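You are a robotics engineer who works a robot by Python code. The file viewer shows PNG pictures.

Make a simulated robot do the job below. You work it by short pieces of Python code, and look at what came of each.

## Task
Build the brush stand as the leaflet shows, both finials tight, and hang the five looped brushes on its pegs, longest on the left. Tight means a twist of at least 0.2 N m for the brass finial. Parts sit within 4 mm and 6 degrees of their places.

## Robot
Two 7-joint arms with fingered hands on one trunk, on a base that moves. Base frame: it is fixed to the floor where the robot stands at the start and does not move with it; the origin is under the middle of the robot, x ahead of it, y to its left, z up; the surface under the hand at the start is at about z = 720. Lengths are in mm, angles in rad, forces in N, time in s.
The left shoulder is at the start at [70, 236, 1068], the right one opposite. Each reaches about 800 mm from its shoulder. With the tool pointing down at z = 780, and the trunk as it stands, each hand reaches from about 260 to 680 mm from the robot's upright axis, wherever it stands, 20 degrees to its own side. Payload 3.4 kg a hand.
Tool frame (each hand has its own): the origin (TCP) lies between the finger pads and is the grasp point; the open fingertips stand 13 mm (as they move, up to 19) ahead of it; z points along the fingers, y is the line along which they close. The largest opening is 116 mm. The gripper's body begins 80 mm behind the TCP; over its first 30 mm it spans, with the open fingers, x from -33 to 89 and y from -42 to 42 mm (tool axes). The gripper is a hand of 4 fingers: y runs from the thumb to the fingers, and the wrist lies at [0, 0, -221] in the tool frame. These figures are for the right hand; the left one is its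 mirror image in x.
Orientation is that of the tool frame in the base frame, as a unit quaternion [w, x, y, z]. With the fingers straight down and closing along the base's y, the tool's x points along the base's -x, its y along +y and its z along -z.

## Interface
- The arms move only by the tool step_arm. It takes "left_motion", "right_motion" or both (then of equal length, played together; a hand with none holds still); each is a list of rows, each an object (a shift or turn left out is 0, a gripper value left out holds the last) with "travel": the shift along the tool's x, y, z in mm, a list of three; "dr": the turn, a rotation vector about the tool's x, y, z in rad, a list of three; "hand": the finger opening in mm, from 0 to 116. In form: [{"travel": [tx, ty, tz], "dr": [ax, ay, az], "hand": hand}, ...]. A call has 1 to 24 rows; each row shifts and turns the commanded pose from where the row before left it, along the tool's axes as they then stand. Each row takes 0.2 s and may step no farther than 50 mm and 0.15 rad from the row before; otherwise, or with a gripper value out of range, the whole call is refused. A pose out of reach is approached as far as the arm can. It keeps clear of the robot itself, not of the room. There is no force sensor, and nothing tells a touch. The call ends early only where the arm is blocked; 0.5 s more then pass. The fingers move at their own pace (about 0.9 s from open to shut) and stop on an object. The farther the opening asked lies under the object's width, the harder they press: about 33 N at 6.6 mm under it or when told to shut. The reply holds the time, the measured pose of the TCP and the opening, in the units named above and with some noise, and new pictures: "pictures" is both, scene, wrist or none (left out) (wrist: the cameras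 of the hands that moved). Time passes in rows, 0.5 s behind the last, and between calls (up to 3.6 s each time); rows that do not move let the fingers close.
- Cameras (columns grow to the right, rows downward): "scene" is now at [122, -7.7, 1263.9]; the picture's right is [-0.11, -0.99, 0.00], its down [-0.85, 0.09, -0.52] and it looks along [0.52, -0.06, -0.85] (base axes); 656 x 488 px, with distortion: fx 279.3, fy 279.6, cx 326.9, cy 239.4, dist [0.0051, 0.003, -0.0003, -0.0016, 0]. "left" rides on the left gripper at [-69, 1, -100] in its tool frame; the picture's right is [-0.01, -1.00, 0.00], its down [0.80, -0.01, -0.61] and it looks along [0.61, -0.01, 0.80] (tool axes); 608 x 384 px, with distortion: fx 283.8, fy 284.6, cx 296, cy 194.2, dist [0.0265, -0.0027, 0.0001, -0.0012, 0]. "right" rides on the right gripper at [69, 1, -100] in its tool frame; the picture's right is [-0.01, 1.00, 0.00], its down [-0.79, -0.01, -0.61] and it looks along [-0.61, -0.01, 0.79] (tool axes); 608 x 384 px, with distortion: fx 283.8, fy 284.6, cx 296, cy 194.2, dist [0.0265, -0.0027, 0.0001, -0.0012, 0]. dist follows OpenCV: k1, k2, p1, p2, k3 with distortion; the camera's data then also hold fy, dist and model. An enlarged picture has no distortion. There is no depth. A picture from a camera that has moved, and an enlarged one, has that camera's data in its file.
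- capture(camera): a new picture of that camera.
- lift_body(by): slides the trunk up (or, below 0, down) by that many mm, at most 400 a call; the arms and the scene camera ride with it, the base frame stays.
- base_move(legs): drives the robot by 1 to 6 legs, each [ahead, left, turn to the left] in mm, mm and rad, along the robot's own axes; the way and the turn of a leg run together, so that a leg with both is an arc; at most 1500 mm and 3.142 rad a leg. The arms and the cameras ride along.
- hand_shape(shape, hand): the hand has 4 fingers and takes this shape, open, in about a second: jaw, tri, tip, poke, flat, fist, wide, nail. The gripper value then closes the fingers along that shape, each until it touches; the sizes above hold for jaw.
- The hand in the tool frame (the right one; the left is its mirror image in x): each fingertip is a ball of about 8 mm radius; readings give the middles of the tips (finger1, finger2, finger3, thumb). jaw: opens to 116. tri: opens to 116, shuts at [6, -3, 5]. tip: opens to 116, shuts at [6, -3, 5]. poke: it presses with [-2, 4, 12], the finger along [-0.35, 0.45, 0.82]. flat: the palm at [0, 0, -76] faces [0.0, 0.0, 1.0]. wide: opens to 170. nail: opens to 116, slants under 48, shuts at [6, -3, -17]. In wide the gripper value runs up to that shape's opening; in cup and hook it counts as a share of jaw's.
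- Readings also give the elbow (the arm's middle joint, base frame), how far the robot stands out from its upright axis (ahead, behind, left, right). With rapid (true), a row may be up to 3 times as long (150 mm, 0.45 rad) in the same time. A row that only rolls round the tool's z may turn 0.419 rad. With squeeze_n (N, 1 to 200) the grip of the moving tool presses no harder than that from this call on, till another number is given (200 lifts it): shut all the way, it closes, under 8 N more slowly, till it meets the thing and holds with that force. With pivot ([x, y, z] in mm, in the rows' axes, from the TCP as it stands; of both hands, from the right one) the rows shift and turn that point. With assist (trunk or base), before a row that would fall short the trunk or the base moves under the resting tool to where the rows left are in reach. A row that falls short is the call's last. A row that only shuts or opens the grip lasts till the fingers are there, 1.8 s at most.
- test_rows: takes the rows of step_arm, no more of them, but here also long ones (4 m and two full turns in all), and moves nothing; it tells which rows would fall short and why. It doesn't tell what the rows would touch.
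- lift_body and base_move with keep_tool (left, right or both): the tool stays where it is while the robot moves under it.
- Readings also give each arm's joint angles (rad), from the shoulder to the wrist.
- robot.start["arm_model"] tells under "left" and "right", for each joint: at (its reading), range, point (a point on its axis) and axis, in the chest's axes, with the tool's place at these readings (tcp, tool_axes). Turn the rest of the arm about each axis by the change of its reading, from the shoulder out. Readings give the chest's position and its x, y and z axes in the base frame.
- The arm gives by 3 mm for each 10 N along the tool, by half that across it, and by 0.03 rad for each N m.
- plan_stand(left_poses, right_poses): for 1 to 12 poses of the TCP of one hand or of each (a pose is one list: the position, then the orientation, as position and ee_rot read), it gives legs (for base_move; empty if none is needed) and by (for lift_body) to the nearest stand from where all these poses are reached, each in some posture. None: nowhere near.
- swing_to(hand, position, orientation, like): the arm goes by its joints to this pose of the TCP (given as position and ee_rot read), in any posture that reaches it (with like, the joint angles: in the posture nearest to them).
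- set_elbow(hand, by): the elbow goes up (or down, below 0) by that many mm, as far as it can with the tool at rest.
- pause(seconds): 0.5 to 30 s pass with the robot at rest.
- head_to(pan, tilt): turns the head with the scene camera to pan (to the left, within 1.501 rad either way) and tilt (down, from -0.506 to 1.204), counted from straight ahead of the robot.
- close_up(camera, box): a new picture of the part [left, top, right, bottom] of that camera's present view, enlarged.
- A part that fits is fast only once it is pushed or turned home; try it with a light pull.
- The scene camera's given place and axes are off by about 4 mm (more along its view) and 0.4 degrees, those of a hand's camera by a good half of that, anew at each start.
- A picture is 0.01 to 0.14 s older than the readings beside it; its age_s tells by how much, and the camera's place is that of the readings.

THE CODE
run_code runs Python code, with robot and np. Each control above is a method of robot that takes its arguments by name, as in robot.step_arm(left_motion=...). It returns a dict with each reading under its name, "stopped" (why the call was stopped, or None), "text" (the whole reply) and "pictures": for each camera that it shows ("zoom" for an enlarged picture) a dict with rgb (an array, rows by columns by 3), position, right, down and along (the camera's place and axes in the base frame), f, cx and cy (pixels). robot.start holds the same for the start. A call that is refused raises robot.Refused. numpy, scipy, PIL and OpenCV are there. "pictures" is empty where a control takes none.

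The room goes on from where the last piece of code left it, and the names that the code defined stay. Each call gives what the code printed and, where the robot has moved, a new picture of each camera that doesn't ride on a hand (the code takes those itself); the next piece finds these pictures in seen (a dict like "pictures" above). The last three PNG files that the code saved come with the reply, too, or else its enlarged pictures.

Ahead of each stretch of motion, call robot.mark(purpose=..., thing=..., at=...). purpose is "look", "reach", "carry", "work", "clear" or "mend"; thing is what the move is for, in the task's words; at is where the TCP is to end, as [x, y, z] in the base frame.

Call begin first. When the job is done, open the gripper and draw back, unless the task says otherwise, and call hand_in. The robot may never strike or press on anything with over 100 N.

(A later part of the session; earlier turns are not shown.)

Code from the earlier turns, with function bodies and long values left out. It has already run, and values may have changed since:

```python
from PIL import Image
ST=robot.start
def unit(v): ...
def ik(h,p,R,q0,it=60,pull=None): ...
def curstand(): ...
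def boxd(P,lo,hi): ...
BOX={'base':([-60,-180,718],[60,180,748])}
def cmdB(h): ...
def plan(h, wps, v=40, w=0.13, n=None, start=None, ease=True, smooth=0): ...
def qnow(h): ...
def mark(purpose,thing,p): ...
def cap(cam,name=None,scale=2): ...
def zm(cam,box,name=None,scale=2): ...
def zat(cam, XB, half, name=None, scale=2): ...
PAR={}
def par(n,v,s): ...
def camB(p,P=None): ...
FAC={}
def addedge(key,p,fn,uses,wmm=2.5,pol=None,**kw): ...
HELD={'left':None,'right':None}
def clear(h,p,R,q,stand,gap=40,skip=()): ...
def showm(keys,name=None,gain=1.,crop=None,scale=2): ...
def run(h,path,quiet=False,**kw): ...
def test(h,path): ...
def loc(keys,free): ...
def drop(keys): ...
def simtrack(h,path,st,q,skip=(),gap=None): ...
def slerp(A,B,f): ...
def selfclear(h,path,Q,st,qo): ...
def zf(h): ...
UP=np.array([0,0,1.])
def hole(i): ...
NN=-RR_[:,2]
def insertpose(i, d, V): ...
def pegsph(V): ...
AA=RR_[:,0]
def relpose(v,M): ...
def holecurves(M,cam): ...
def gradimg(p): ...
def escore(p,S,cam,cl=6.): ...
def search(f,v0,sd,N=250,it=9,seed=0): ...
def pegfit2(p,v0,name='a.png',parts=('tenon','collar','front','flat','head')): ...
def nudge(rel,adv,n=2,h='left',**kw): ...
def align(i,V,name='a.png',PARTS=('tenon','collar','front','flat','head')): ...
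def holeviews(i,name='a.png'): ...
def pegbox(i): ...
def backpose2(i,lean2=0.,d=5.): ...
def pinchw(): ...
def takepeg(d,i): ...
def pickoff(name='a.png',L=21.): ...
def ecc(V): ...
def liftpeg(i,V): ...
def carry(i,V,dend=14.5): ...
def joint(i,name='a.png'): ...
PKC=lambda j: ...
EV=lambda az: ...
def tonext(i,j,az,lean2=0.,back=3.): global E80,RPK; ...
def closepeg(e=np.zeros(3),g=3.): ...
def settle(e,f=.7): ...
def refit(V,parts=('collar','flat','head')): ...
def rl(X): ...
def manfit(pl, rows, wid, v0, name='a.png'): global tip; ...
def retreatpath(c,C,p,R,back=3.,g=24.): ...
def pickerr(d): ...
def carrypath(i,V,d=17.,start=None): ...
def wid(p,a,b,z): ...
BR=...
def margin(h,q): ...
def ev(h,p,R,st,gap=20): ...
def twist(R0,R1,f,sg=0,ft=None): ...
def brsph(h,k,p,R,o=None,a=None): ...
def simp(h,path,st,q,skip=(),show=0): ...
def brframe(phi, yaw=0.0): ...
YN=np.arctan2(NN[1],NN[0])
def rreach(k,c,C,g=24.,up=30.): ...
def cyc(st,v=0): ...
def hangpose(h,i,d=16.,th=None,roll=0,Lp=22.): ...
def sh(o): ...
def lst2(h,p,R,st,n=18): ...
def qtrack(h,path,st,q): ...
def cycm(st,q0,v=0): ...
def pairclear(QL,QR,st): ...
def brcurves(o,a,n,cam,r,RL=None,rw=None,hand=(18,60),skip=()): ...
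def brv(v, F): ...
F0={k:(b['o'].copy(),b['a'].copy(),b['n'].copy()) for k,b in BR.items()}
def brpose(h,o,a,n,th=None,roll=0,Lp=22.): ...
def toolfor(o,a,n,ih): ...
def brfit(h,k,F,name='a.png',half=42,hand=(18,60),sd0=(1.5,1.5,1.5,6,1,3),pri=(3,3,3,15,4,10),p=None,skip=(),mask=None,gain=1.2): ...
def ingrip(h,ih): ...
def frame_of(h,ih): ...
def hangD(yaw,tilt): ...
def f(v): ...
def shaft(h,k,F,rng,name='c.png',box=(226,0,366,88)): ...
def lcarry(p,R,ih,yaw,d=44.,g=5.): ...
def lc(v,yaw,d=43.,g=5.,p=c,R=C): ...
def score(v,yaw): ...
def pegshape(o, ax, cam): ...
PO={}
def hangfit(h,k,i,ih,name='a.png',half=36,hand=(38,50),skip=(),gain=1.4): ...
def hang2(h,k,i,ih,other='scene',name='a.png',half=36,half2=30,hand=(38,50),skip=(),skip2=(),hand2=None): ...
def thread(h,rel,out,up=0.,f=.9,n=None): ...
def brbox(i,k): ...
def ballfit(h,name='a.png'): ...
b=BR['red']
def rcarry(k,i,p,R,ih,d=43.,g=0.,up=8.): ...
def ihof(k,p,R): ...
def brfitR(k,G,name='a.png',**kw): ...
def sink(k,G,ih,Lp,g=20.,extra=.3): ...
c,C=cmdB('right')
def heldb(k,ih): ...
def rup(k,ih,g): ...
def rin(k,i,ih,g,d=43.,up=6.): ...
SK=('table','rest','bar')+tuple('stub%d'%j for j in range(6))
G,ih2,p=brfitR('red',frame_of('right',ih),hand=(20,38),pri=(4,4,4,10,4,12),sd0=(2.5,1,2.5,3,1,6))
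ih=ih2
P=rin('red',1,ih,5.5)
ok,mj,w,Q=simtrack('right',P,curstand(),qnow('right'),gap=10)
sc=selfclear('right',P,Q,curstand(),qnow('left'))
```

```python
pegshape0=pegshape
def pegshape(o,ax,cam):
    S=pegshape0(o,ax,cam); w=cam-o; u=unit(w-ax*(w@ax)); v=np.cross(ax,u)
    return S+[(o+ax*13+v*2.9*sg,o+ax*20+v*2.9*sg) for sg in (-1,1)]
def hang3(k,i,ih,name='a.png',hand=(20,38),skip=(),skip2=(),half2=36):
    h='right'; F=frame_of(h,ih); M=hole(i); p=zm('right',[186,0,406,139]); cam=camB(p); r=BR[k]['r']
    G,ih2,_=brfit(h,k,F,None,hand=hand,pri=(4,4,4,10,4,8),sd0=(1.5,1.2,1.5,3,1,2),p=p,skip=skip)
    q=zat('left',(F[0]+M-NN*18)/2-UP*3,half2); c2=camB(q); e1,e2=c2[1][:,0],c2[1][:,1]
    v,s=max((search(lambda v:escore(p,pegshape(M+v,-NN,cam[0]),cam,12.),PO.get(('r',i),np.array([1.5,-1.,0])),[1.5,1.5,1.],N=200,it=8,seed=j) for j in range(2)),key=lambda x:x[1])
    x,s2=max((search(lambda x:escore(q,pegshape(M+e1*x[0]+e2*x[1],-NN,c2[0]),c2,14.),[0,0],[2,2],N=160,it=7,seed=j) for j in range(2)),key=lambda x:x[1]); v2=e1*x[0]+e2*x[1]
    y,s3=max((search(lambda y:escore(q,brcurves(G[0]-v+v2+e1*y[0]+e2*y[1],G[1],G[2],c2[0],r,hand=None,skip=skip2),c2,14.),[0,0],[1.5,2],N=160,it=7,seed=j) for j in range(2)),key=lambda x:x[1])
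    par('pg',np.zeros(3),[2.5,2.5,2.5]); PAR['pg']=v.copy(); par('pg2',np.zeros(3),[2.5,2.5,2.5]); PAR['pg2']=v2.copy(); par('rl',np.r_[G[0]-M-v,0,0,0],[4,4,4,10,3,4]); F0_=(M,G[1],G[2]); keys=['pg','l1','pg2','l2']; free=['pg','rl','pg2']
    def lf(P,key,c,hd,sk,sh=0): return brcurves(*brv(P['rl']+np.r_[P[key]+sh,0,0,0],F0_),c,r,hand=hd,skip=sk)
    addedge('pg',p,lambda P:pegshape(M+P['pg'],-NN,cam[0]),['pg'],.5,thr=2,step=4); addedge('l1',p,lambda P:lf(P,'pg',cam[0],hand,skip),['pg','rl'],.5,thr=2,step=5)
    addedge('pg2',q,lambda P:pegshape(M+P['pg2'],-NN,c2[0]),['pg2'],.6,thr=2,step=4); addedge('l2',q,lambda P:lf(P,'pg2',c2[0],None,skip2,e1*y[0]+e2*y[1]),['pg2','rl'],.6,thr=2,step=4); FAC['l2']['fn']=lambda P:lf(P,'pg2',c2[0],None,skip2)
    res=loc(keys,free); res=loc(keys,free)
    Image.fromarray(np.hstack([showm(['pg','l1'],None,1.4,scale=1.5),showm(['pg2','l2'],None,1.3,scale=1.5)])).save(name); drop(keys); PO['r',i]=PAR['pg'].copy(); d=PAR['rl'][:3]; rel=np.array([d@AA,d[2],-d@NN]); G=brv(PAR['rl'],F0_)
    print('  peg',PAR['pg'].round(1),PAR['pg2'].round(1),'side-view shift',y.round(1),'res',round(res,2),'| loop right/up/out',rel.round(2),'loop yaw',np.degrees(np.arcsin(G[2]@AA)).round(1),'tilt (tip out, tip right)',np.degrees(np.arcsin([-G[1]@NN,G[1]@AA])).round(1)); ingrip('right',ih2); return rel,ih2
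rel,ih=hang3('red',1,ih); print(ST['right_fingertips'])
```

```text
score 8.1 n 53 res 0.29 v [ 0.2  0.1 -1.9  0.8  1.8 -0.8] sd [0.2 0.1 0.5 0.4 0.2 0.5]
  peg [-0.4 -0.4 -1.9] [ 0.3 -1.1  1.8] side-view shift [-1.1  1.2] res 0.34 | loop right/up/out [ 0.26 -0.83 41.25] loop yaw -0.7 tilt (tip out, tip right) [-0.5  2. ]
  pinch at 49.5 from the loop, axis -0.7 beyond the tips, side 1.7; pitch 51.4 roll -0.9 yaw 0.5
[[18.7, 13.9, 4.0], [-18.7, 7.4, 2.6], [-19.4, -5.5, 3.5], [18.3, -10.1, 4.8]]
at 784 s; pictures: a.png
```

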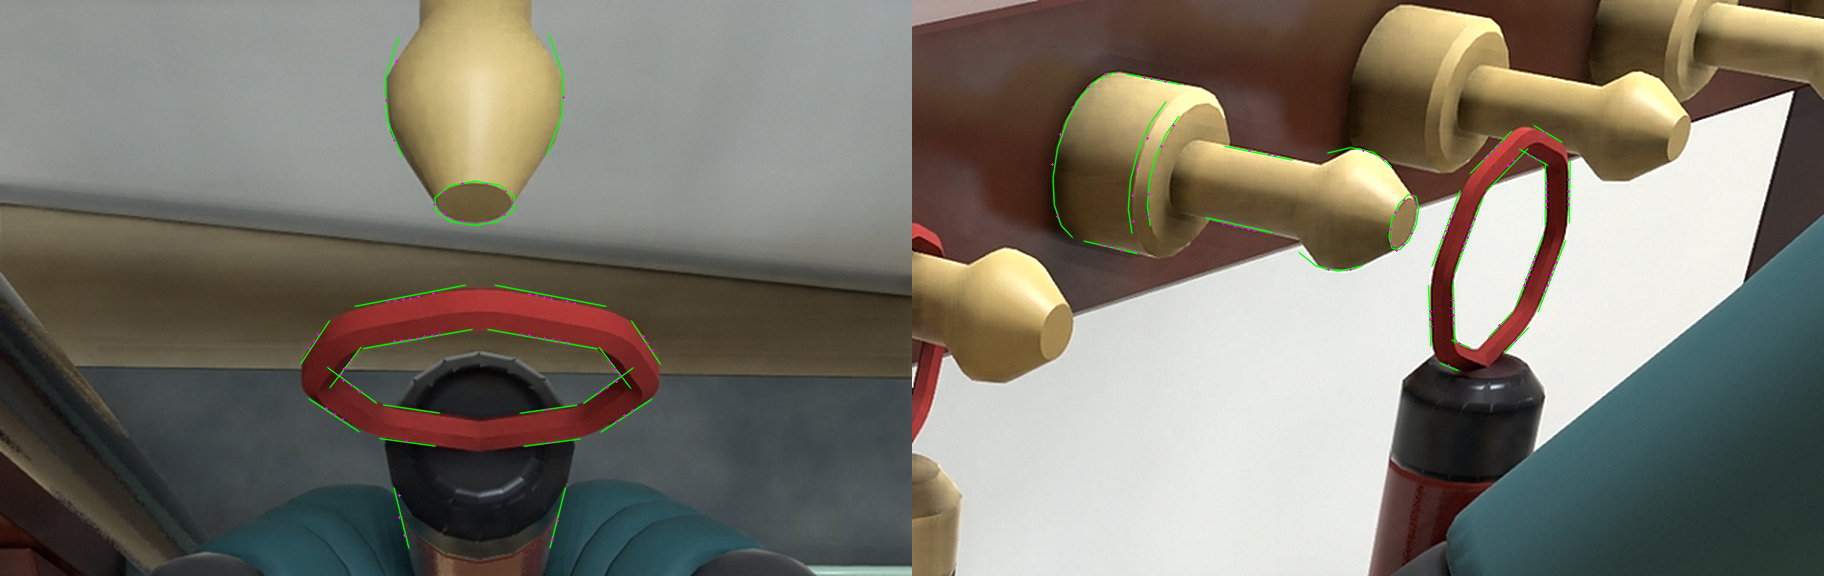

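```python
thread('right',rel,31.5,.2); rel,ih=hang3('red',1,ih,'b.png')
if abs(rel[0])<1.6 and abs(rel[1])<1.6:
    thread('right',rel,17.,0.,.7); rel,ih=hang3('red',1,ih,'a.png')
```

```text
right t 785.0 at [-54.08  40.45 972.  ] err [ 0.23 -0.1  -1.18] rot err mrad [ 2.64 -2.11 -0.9 ] gap 7.1 q [1.51, -0.16, -1.58, 1.24, -2.3, 1.39, -0.22] elb [-277. -266. 1154.] chest z 1171.2
  score 4.1 n 26 res 0.41 v [-0.1 -6.2 -1.1  1.8 -1.  -2.2] sd [0.7 0.3 1.6 0.7 0.7 1. ]
  peg [-0.4 -2.3 -3.3] [ 0.5 -1.1  1.7] side-view shift [-0.7  1.1] res 0.45 | loop right/up/out [ 2.62  0.26 32.2 ] loop yaw -1.5 tilt (tip out, tip right) [-1.8  0.2]
  pinch at 48.8 from the loop, axis 1.3 beyond the tips, side 3.3; pitch 53.5 roll -2.6 yaw -0.4
at 785 s; pictures: scene, b.png
```

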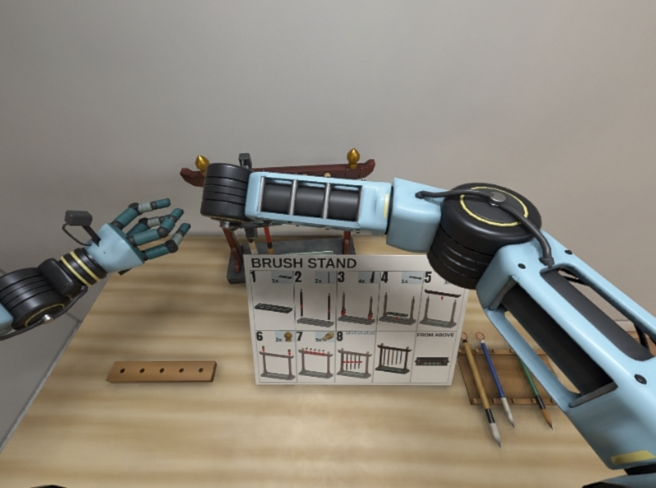

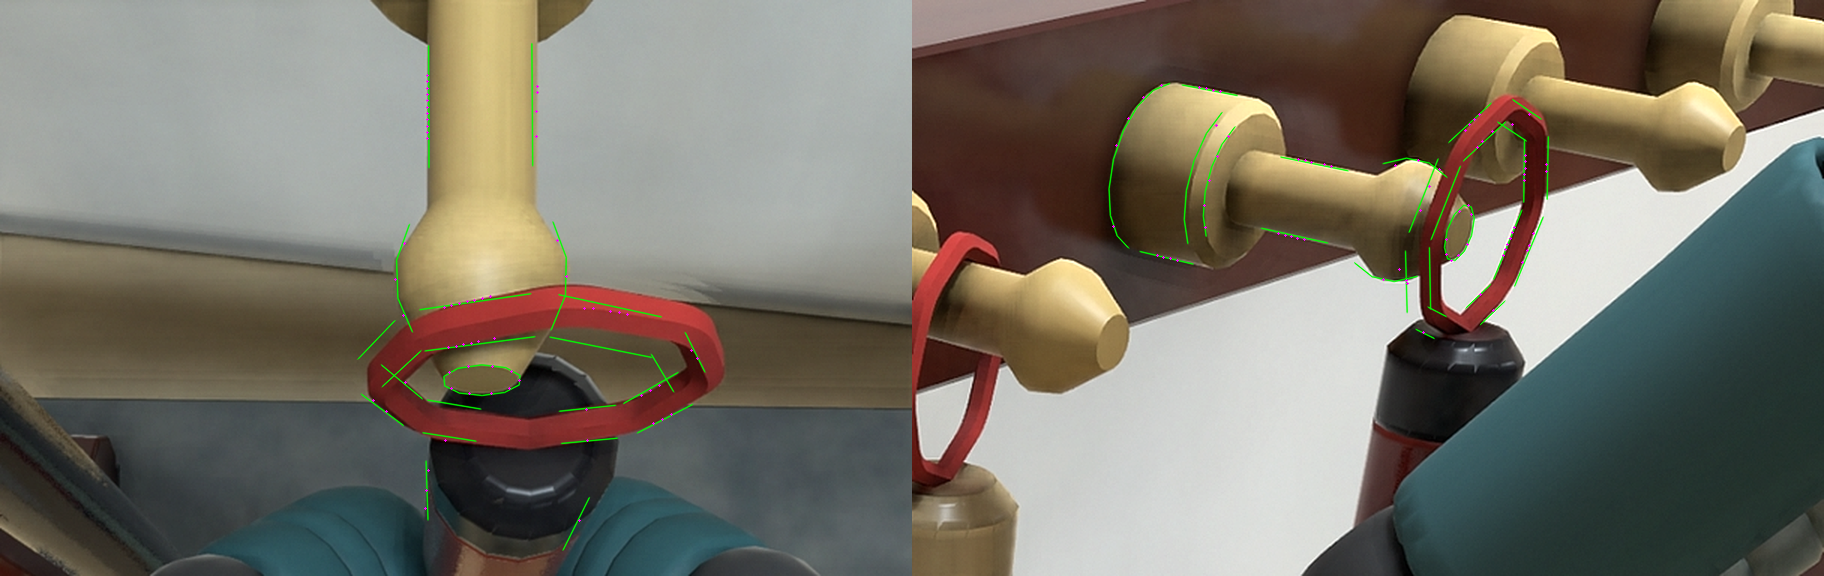

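```python
def hang3x(k,i,ih,name='a.png',**kw):
    p=zm('right',[186,0,406,139]); G,ih1,_=brfit('right',k,frame_of('right',ih),None,hand=kw.get('hand',(20,38)),pri=(4,4,4,10,6,8),sd0=(1.2,3,1.2,2,3,1.5),p=p); return hang3(k,i,ih1,name,**kw)
IH0=ih; ih=(np.array(ih[0]),ih[1])
rel,ih=hang3x('red',1,ih2); print(ST['right_fingertips'],ST['time']); cap('right','b.png'); cap('left','c.png');
```

```text
score 8.6 n 51 res 0.21 v [ 0.3 -5.5 -1.  -2.2 -1.4 -0. ] sd [0.2 0.1 0.5 0.4 0.2 0.4]
  score 8.3 n 50 res 0.23 v [-0.5 -3.7 -0.4  0.1  0.1 -0.2] sd [0.2 0.1 0.5 0.4 0.2 0.4]
  peg [-1.  -2.3 -1.9] [ 0.6 -1.5  1.6] side-view shift [-1.1  2. ] res 0.29 | loop right/up/out [ 3.38  0.61 32.19] loop yaw 2.3 tilt (tip out, tip right) [-0.2 -1.5]
  pinch at 49.4 from the loop, axis -1.0 beyond the tips, side 2.3; pitch 50.7 roll 2.1 yaw -2.8
[[19.2, 14.6, 5.3], [-18.7, 7.4, 2.6], [-19.2, -7.3, 2.7], [18.7, -8.3, 3.9]] 785.0
at 785 s; pictures: a.png, b.png, c.png
```

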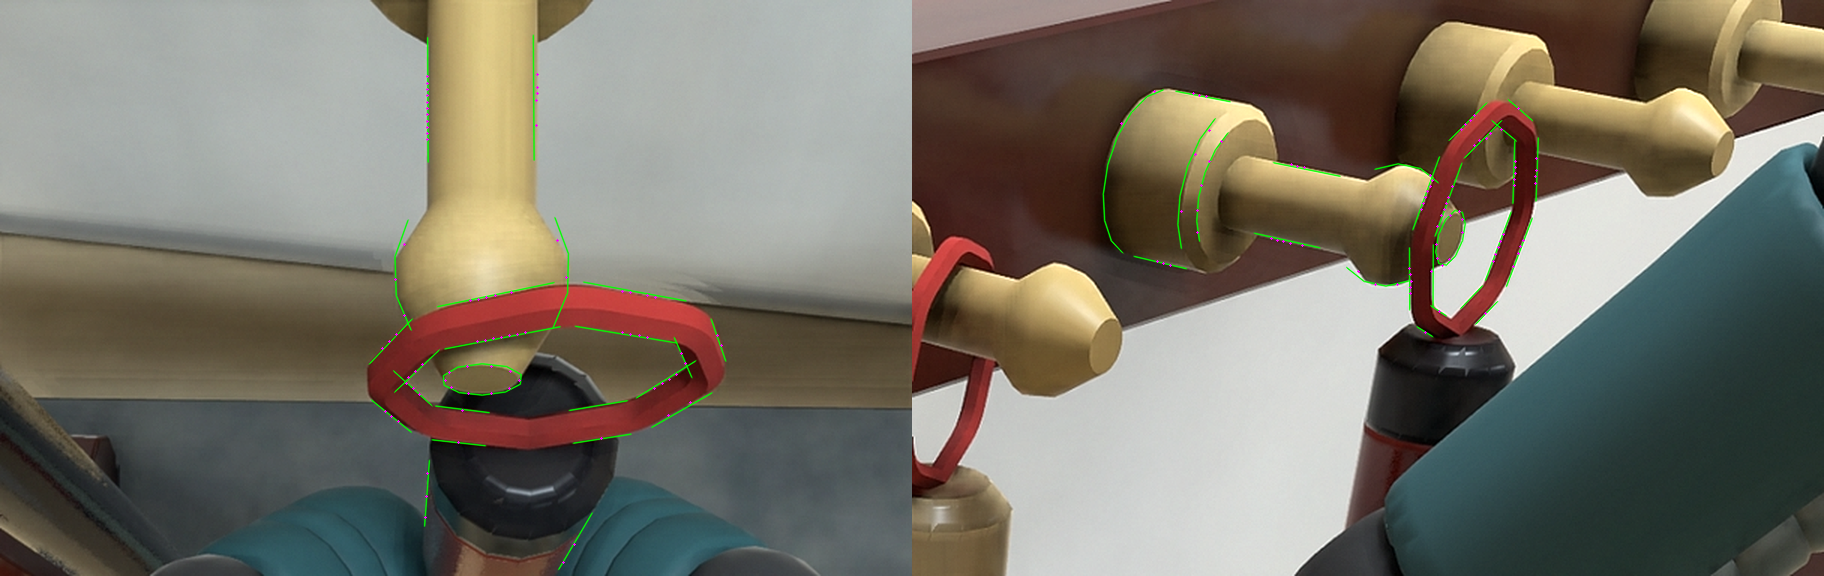

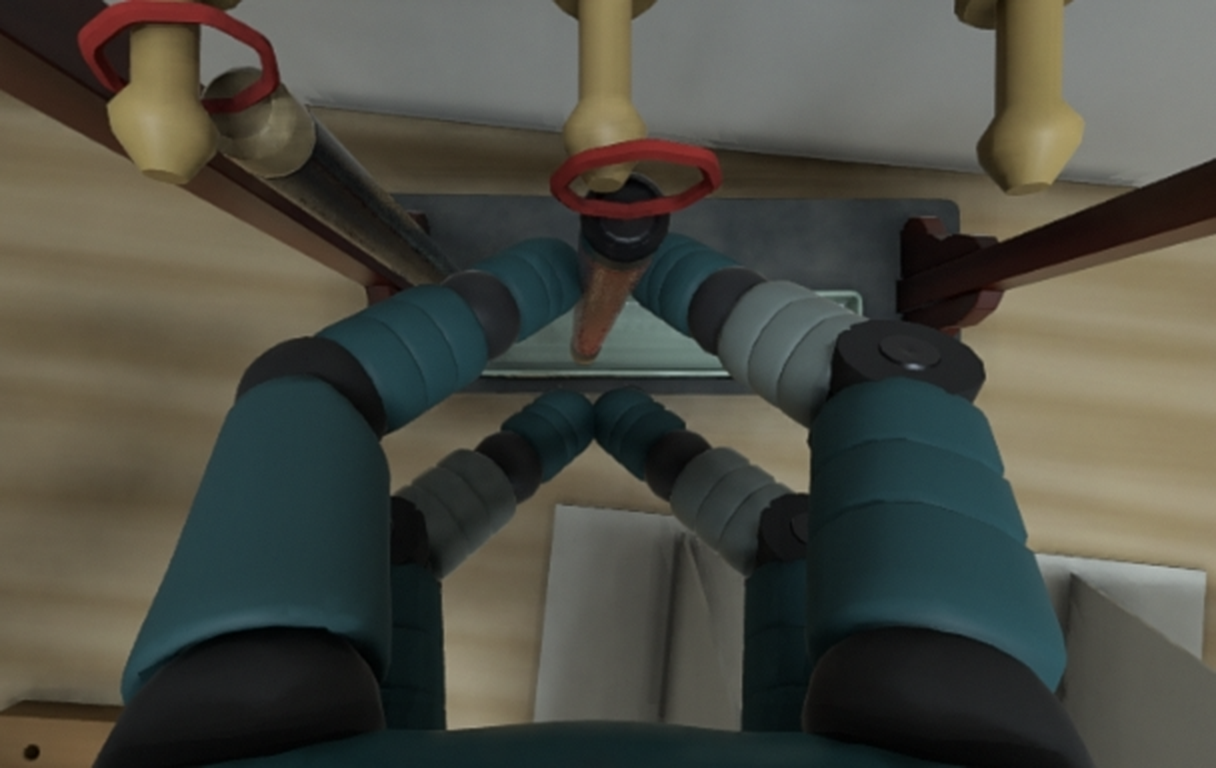

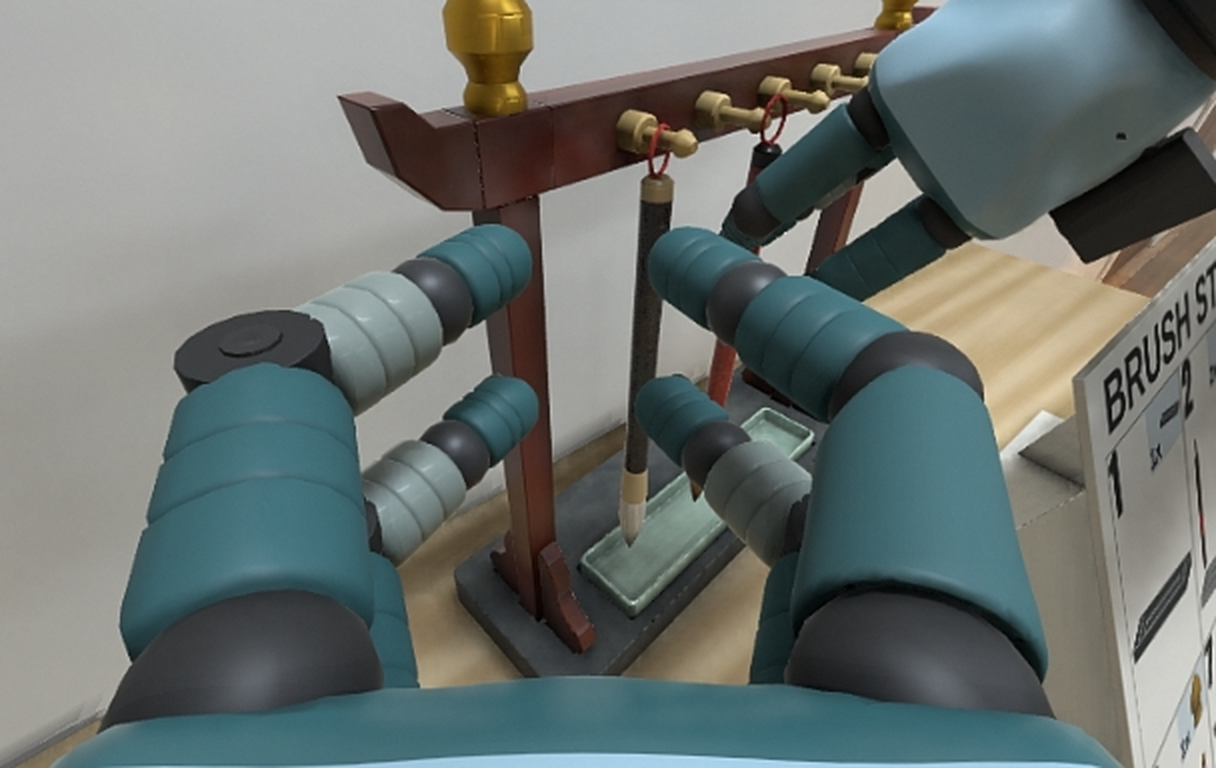

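```python
thread('right',rel*[.62,1,1],17.,0.,1.,n=4); rel,ih=hang3x('red',1,ih,skip2=()); print(ST['right_fingertips'])
```

```text
right t 786.4 at [-41.27  44.59 972.9 ] err [-1.88  0.5   0.33] rot err mrad [ 2.64 -2.11 -0.9 ] gap 7.3 q [1.51, -0.19, -1.58, 1.15, -2.29, 1.36, -0.26] elb [-283. -254. 1155.] chest z 1171.2
  score 6.6 n 50 res 0.22 v [ 0.7 -0.5 -1.   1.7  2.  -0.4] sd [0.2 0.1 0.5 0.4 0.2 0.5]
  score 3.8 n 35 res 0.29 v [ 0.2 -1.   0.2  4.1  4.8 -2.8] sd [0.3 0.1 0.8 0.6 0.5 0.6]
  peg [ 0.1 -1.3 -2.4] [-1.5  0.8  2.4] side-view shift [ 1.  -0.7] res 0.53 | loop right/up/out [-3.07  2.34 19.41] loop yaw -3.1 tilt (tip out, tip right) [-3.   4.4]
  pinch at 50.8 from the loop, axis 0.3 beyond the tips, side 4.7; pitch 53.5 roll -3.4 yaw 4.1
[[19.0, 13.4, 3.8], [-18.7, 7.4, 2.6], [-19.1, -5.7, 3.0], [18.1, -9.9, 3.5]]
at 786 s; pictures: scene, a.png
```

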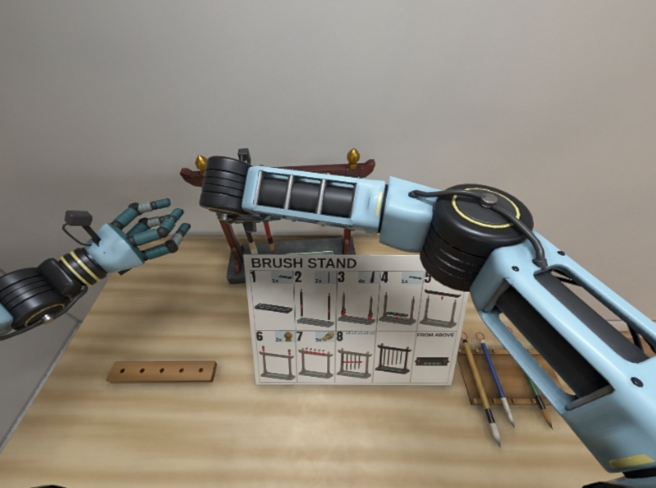

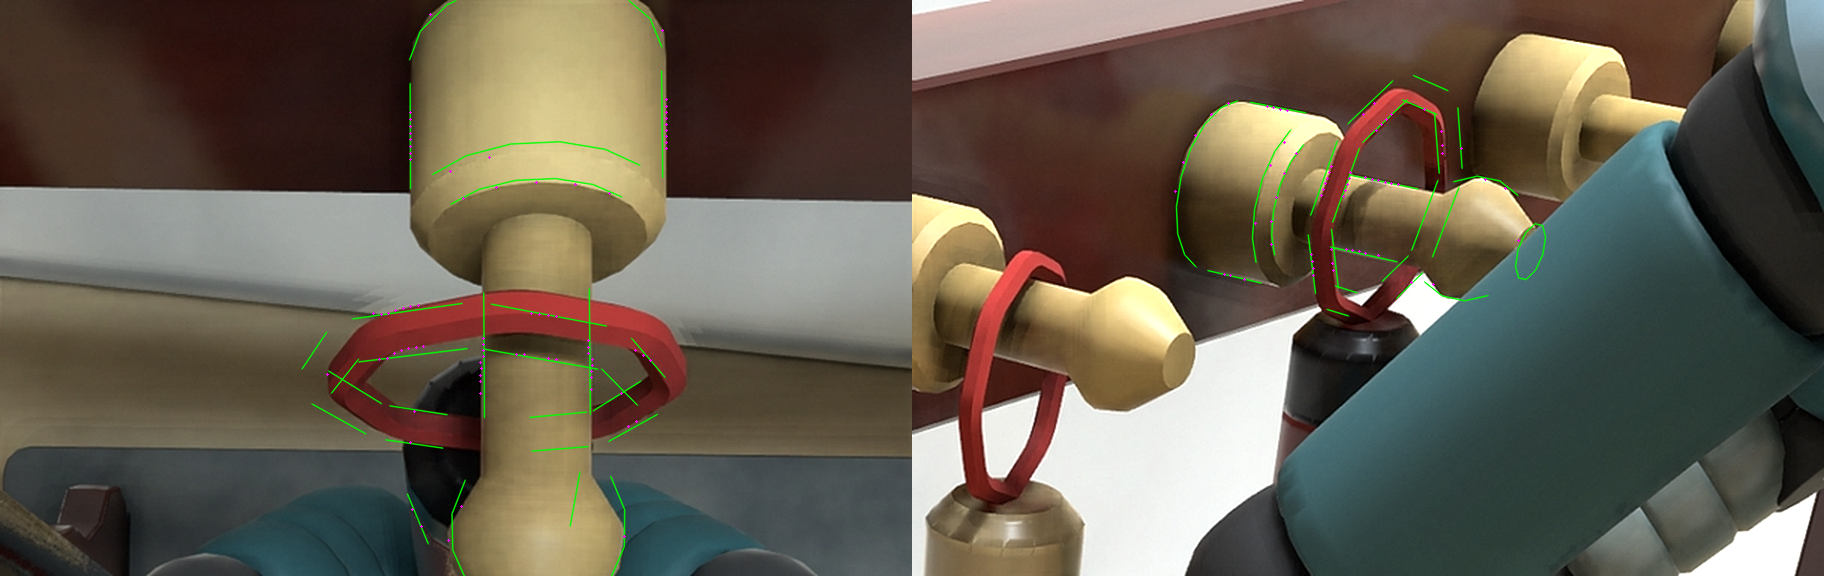

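```python
c,C=cmdB('right'); d=-UP*5.3+AA*.9+NN*1.
run('right',[[c+d*.6,C,5.5],[c+d,C,5.5]]); zat('left',hole(1)-NN*20-UP*8,36,'b.png')
mark('clear','red brush',c+d-NN*32+UP*18); run('right',[[c+d,C,24.]]*2); HELD['right']=None
zat('left',hole(1)-NN*20-UP*8,36,'a.png'); cap('right','c.png');
```

```text
right t 787.2 at [-38.34  43.82 966.2 ] err [-0.03  0.53 -1.07] rot err mrad [ 2.64 -2.11 -0.9 ] gap 7.3 q [1.5, -0.19, -1.59, 1.14, -2.3, 1.35, -0.26] elb [-283. -258. 1152.] chest z 1171.2
right t 788.5 at [-38.43  43.93 966.3 ] err [-0.12  0.64 -0.97] rot err mrad [ 2.64 -2.11 -0.9 ] gap 24.4 q [1.5, -0.19, -1.59, 1.14, -2.3, 1.35, -0.26] elb [-283. -258. 1152.] chest z 1171.2
at 789 s; pictures: scene, b.png, a.png, c.png
```

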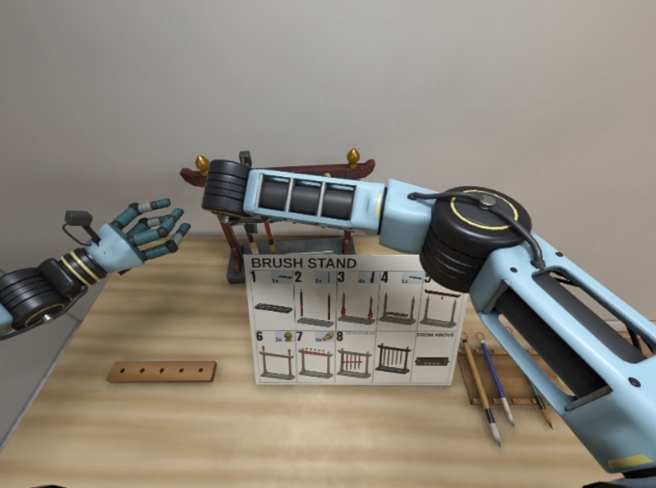

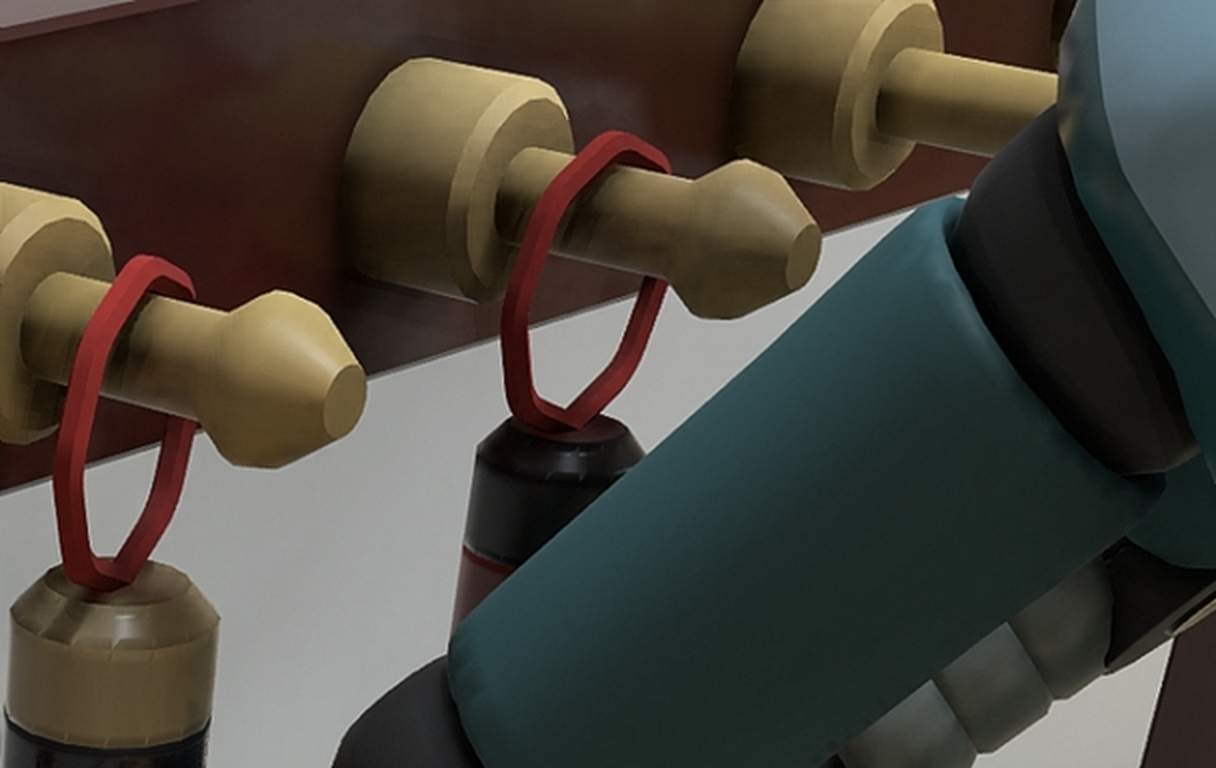

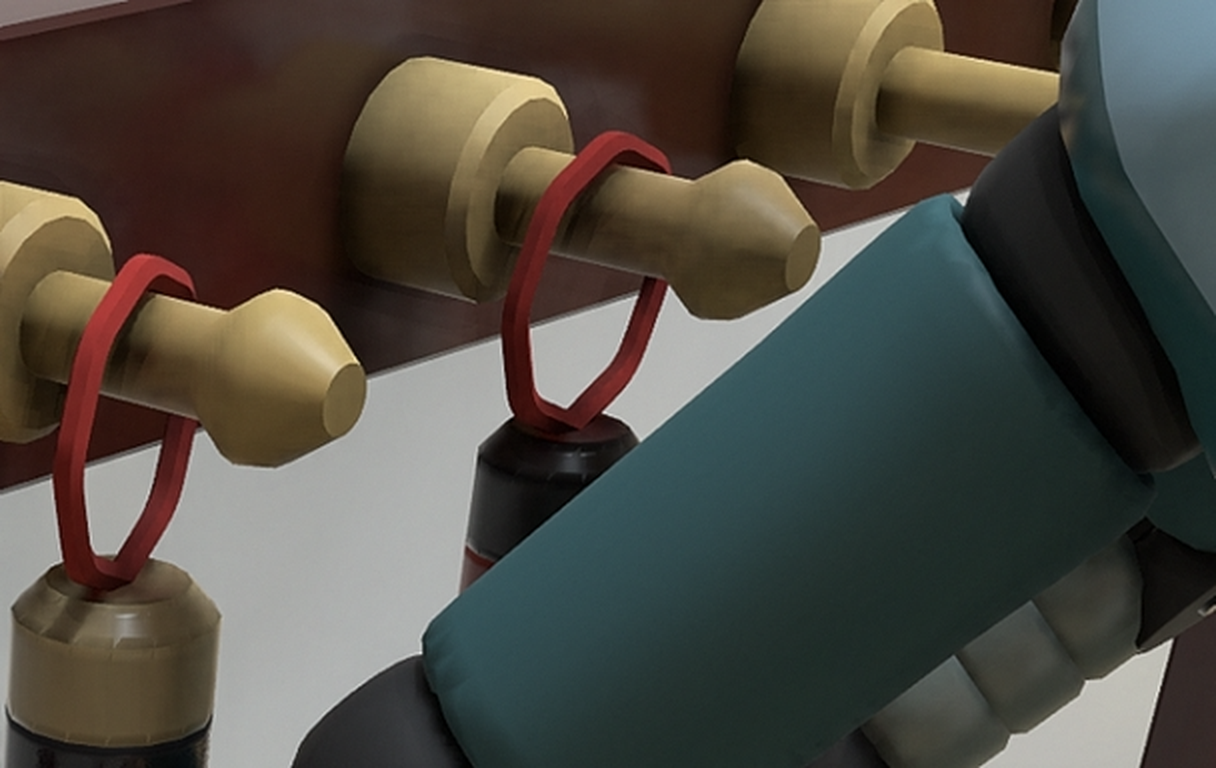

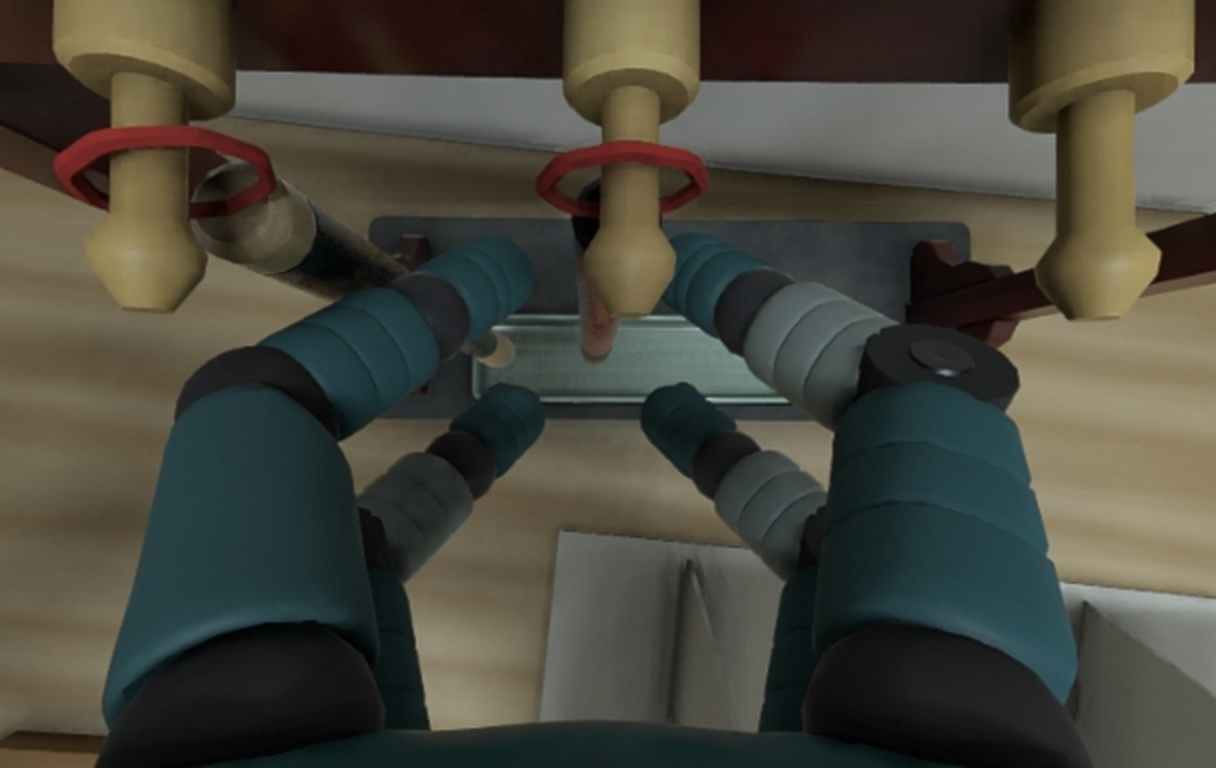

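```python
brbox(1,'red'); LEFT_ON=['yellow','green','blue']
def fingerpts(gap):
    g=gap/2+8; K=np.array([(g,5,8),(g*.9+8,-18,9.3),(g*.55+23,-42,11.3)]); L=[]
    for A,B in zip(K[:-1],K[1:]):
        for t in np.linspace(0,1,6): y,z,r=A+t*(B-A); L+=[(x,s*y,z,r) for x in (19,-19) for s in (-1,1)]
    L+=[(x+dx,s*(g+2),14.3,1.2) for x in (19,-19) for dx in (-3.5,3.5) for s in (-1,1)]
    return np.array(L)
def restclear(k,p,R,gap,others):
    H=fingerpts(gap); X=p+H[:,:3]@R.T; o={}
    for n in SK[1:]: o[n[:4]]=min(o.get(n[:4],99),round((boxd(X,*BOX[n])-H[:,3]).min(),1))
    o['table']=round((X[:,2]-719-H[:,3]).min(),1)
    for m in others:
        if m!=k: bb=BR[m]; d=X-bb['o']; s=np.clip(d@bb['a'],0,bb['L']); o[m]=round((np.linalg.norm(d-np.outer(s,bb['a']),axis=1)-np.where(s<9,10,bb['r'])-H[:,3]).min(),1)
    return {a:float(v) for a,v in o.items() if v<12}
st=curstand(); b=BR['red']; print('red as done',restclear('red',*brpose('right',F0['red'][0],b['a'],b['n'],47,-6,49.5),21,LEFT_ON))
qp=np.array([1.1,.9,-1.76,.9,-1.46,1.7,-1.6])
for k,oth,opts in (('yellow',LEFT_ON,[(47,0,54),(47,-5,55),(47,-8,57),(38,-5,18.5),(38,-10,18.5),(42,-5,18.5)]),('green',['blue'],[(42,0,27),(42,-5,27)]),('blue',[],[(47,0,54),(49,0,55),(40,0,18.5)])):
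    for th,ro,Lp in opts:
        b=BR[k]; p,R=brpose('right',b['o'],b['a'],b['n'],th,ro,Lp); q,ok=ik('right',st[1].T@(p-st[0]),st[1].T@R,qp); i={'yellow':2,'green':3,'blue':4}[k]; ih_=ihof(k,p,R); ph,Rh=toolfor(hole(i)-NN*43,-UP,-NN,ih_)
        print(k,th,ro,Lp,restclear(k,p,R,2*b['r']+9,oth),ok,round(margin('right',q),2),clear('right',p,R,q,st,20)['leaf'],'hang',clear('right',ph,Rh,None,st,10)['leaf'])
```

```text
red as done {'rest': 1.8, 'bar': 2.0, 'stub': -2.5, 'table': 5.8}
yellow 47 0 54 {'rest': 4.1, 'bar': 5.4, 'stub': 0.3, 'table': 8.1, 'blue': 7.7} True 0.26 (9, 'hand') hang (9, 'hand')
yellow 47 -5 55 {'rest': 2.4, 'bar': 4.7, 'stub': -0.4, 'table': 6.4, 'blue': 6.1} True 0.27 (12, 'hand') hang (9, 'hand')
yellow 47 -8 57 {'rest': 1.4, 'bar': 5.0, 'stub': -0.1, 'table': 5.4, 'blue': 5.0} True 0.28 (14, 'hand') hang (8, 'hand')
yellow 38 -5 18.5 {'rest': 6.6, 'bar': 2.1, 'stub': 3.7, 'table': 5.8, 'blue': 1.7} True 0.37 (13, 'hand') hang (25, 'hand')
yellow 38 -10 18.5 {'rest': 5.1, 'bar': 2.1, 'stub': 3.7, 'table': 4.2, 'blue': -0.4} True 0.38 (16, 'hand') hang (25, 'hand')
yellow 42 -5 18.5 {'rest': 7.1, 'bar': 1.8, 'stub': 3.4, 'table': 6.1, 'blue': 1.2} True 0.3 (12, 'hand') hang (34, 'hand')
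green 42 0 27 {'rest': 10.5, 'bar': 6.7, 'stub': 9.4, 'table': 7.2} True 0.27 (110, 'fore') hang (26, 'hand')
green 42 -5 27 {'rest': 9.3, 'bar': 6.7, 'stub': 9.5, 'table': 5.5} True 0.26 (119, 'fore') hang (26, 'hand')
blue 47 0 54 {'rest': 3.3, 'bar': 4.9, 'stub': -0.2, 'table': 7.3} True 0.25 (49, 'hand') hang (14, 'hand')
blue 49 0 55 {'rest': 3.4, 'bar': 5.2, 'stub': -0.0, 'table': 7.4} True 0.22 (49, 'hand') hang (17, 'hand')
blue 40 0 18.5 {'rest': 7.6, 'bar': 1.8, 'stub': 3.3, 'table': 6.8} True 0.32 (49, 'hand') hang (31, 'hand')
at 789 s; pictures: none, as the robot has not moved
```

```python
from PIL import Image
for c,n in (('scene','a.png'),('left','b.png'),('right','c.png')):
    r=robot.capture(camera=c); Image.fromarray(r['pictures'][c]['rgb']).resize((1216,768) if c!='scene' else (1312,976),Image.LANCZOS).save(n)
```

```text
at 789 s; pictures: a.png, b.png, c.png
```

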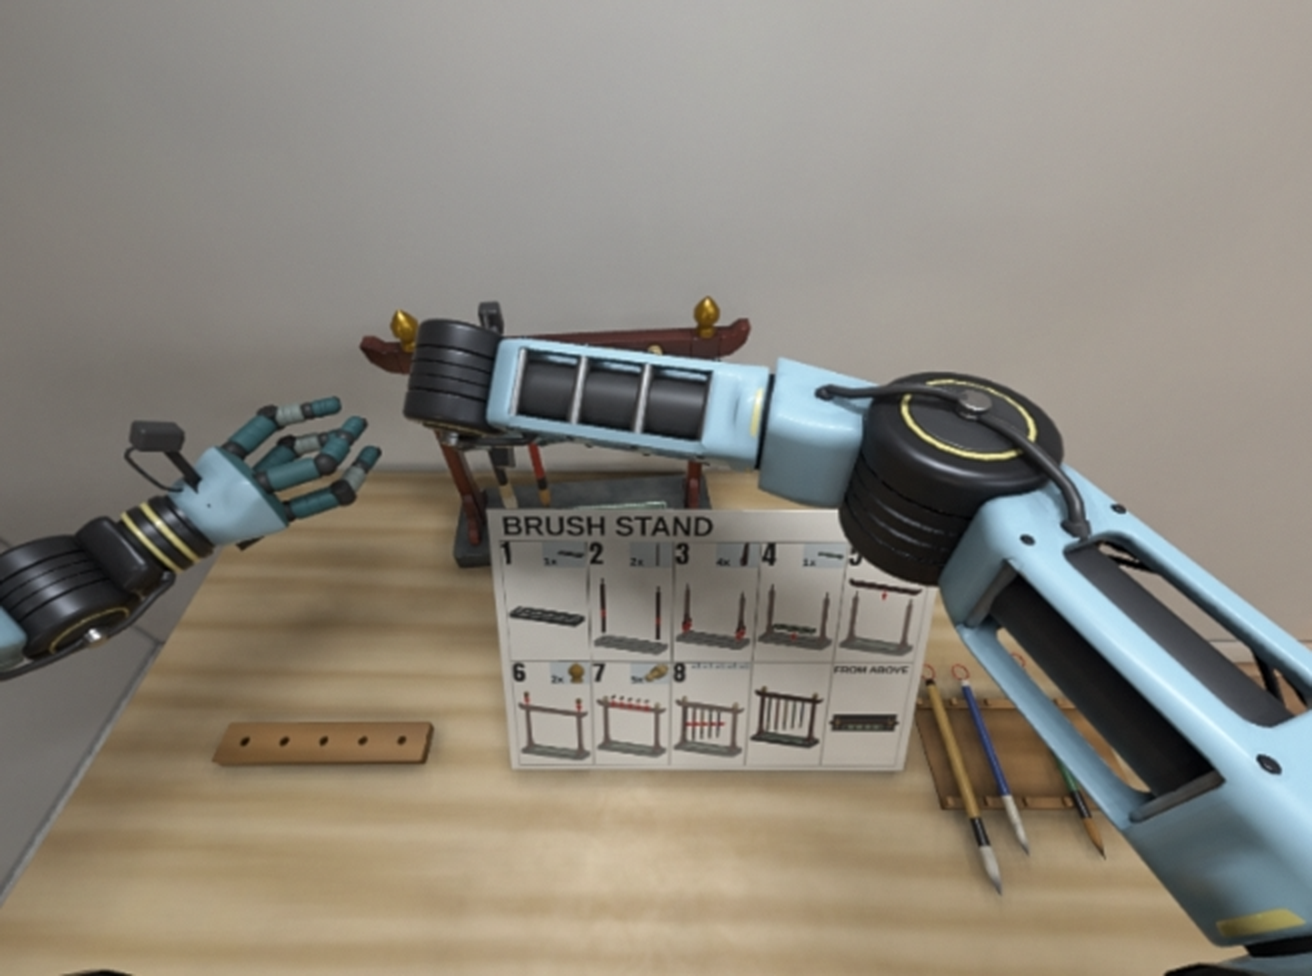

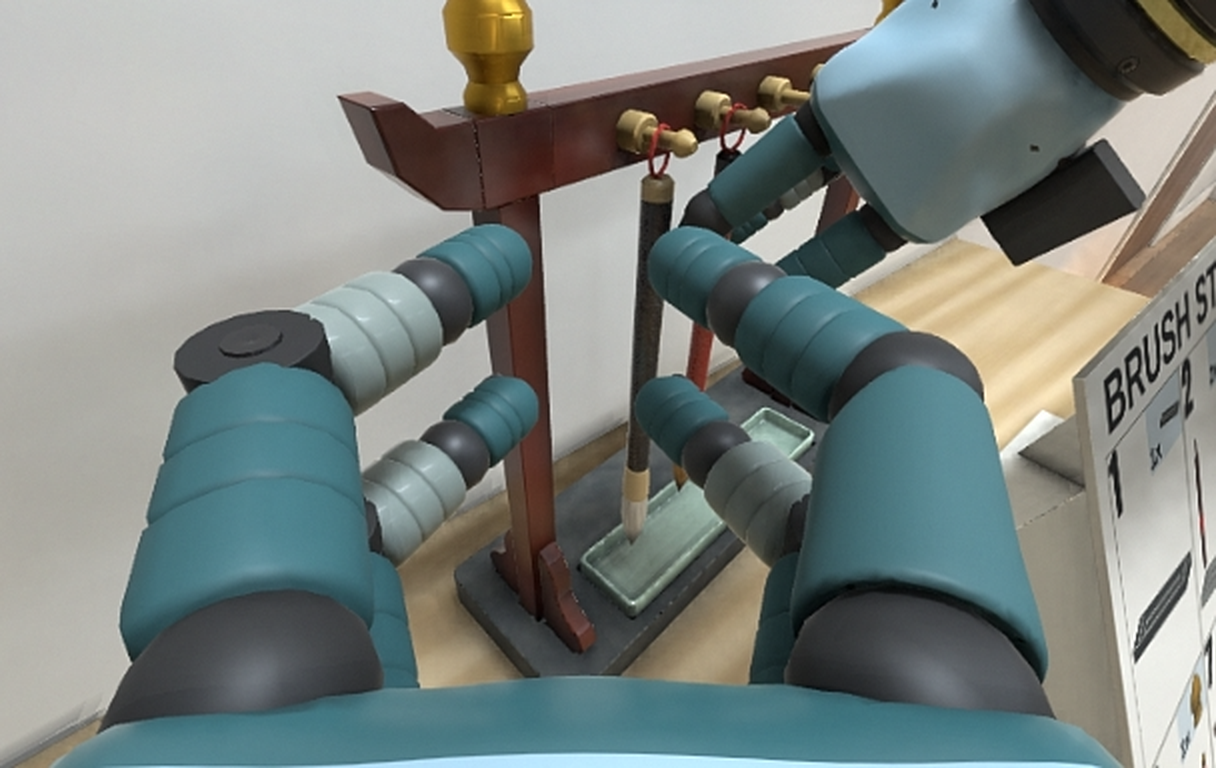

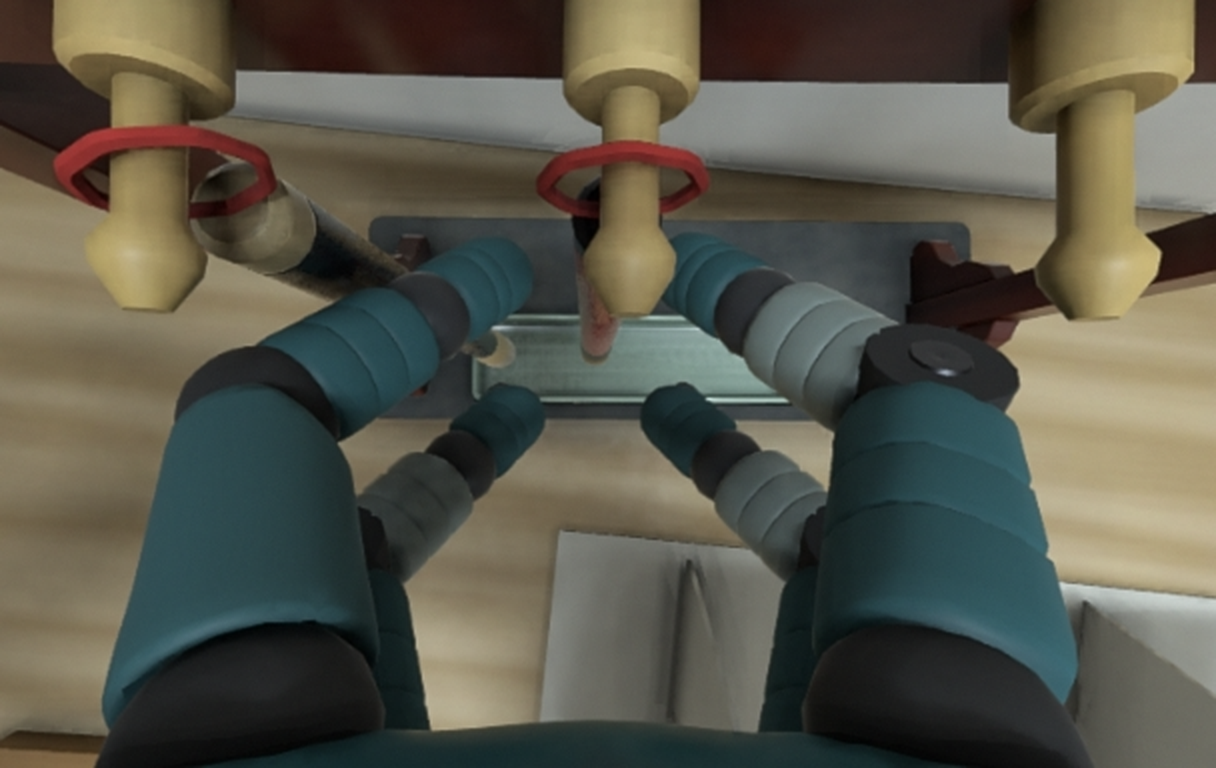

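```python
GR={'yellow':(47,-5,55.),'green':(42,0,27.),'blue':(49,0,55.)}
def rreach2(k,c,C,g,up=20.,g0=24.,back=(32,16)):
    b=BR[k]; p,R=brpose('right',b['o'],b['a'],b['n'],*GR[k]); y=min(p[1],-455); c1=c-NN*back[0]+UP*back[1]; c2=c1+AA*60-NN*6+UP*20
    W=[(c1,C,g0),(c2,C,g0),(np.array([-70,-330,1012.]),slerp(C,R,.1),g0),(np.array([-110,-460,965.]),slerp(C,R,.35),g0),(np.r_[p[0]+30,y,p[2]+110],slerp(C,R,.88),g),(p+[2,0,up+22],R,g),(p+[0,0,up],R,g)]
    return plan('right',W,v=44,w=.13,smooth=2,start=(c,C))
k='yellow'; c,C=cmdB('right'); st=curstand(); q=qnow('right')
path=rreach2(k,c,C,20.)
Q=simp('right',path,st,q,skip=SK,show=2); print(selfclear('right',path,Q,st,qnow('left')))
for i,((p,R,g),qq) in enumerate(zip(path,Q)):
    d=clear('right',p,R,qq,st,g,SK); print(i,p.round(),{a:v for a,v in d.items() if v[0]<25})
print(clear('right',c,C,q,st,24,SK)['leaf'])
```

```text
right 23 ok True margin 0.19 maxstep 0.16 {'leaf': (12, 'hand', 22), 'peg4': (20, 'hand', 3), 'peg3': (16, 'hand', 2), 'peg2': (12, 'hand', 0), 'peg1': (13, 'hand', 0), 'peg0': (20, 'hand', 0), 'br0': (21, 'hand', 0), 'br1': (-3, 'hand', 0)} end [ 1.13  0.88 -1.72  1.28 -1.32  1.76 -1.22]
[[ 1.52 -0.12 -1.58  1.27 -2.29  1.4  -0.23]
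 [ 1.55  0.11 -1.55  1.58 -2.26  1.48 -0.19]
 [ 1.55  0.4  -1.51  1.8  -2.2   1.47 -0.26]
 [ 1.55  0.68 -1.48  1.94 -2.12  1.42 -0.39]
 [ 1.54  0.94 -1.45  2.   -2.01  1.35 -0.58]
 [ 1.53  1.13 -1.44  1.96 -1.85  1.33 -0.83]
 [ 1.51  1.22 -1.45  1.8  -1.66  1.43 -1.07]
 [ 1.48  1.21 -1.49  1.69 -1.55  1.57 -1.18]
 [ 1.43  1.17 -1.54  1.63 -1.47  1.69 -1.18]
 [ 1.36  1.12 -1.6   1.56 -1.39  1.79 -1.18]
 [ 1.25  1.01 -1.67  1.43 -1.33  1.81 -1.18]
 [ 1.13  0.88 -1.72  1.28 -1.32  1.76 -1.22]]
{'trunk': 999, 'own': 999, 'other': 999, 'hand-other': 79}
0 [-54.  31. 979.] {'peg2': (12, 'hand'), 'peg1': (13, 'hand'), 'peg0': (20, 'hand'), 'br0': (21, 'hand'), 'br1': (-3, 'hand')}
1 [-65.   8. 990.] {'peg2': (16, 'hand'), 'peg1': (16, 'hand'), 'br1': (9, 'hand')}
2 [-70. -27. 999.] {'peg3': (16, 'hand'), 'peg2': (16, 'hand')}
3 [ -70.  -68. 1004.] {'peg4': (20, 'hand'), 'peg3': (18, 'hand')}
4 [ -70. -110. 1006.] {'peg4': (23, 'hand')}
5 [ -70. -152. 1007.] {}
6 [ -70. -194. 1008.] {}
7 [ -70. -236. 1009.] {}
8 [ -71. -278. 1010.] {}
9 [ -74. -319. 1007.] {}
10 [ -81. -359.  999.] {}
11 [ -91. -396.  987.] {}
12 [-104. -429.  974.] {}
13 [-121. -449.  959.] {}
14 [-141. -457.  944.] {}
15 [-164. -458.  928.] {}
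16 [-186. -457.  913.] {}
17 [-209. -457.  897.] {}
18 [-232. -455.  880.] {}
19 [-252. -449.  858.] {}
20 [-269. -439.  830.] {}
21 [-280. -429.  801.] {'leaf': (18, 'hand')}
22 [-286. -423.  774.] {'leaf': (12, 'hand')}
(32, 'hand')
at 789 s; pictures: none, as the robot has not moved
```

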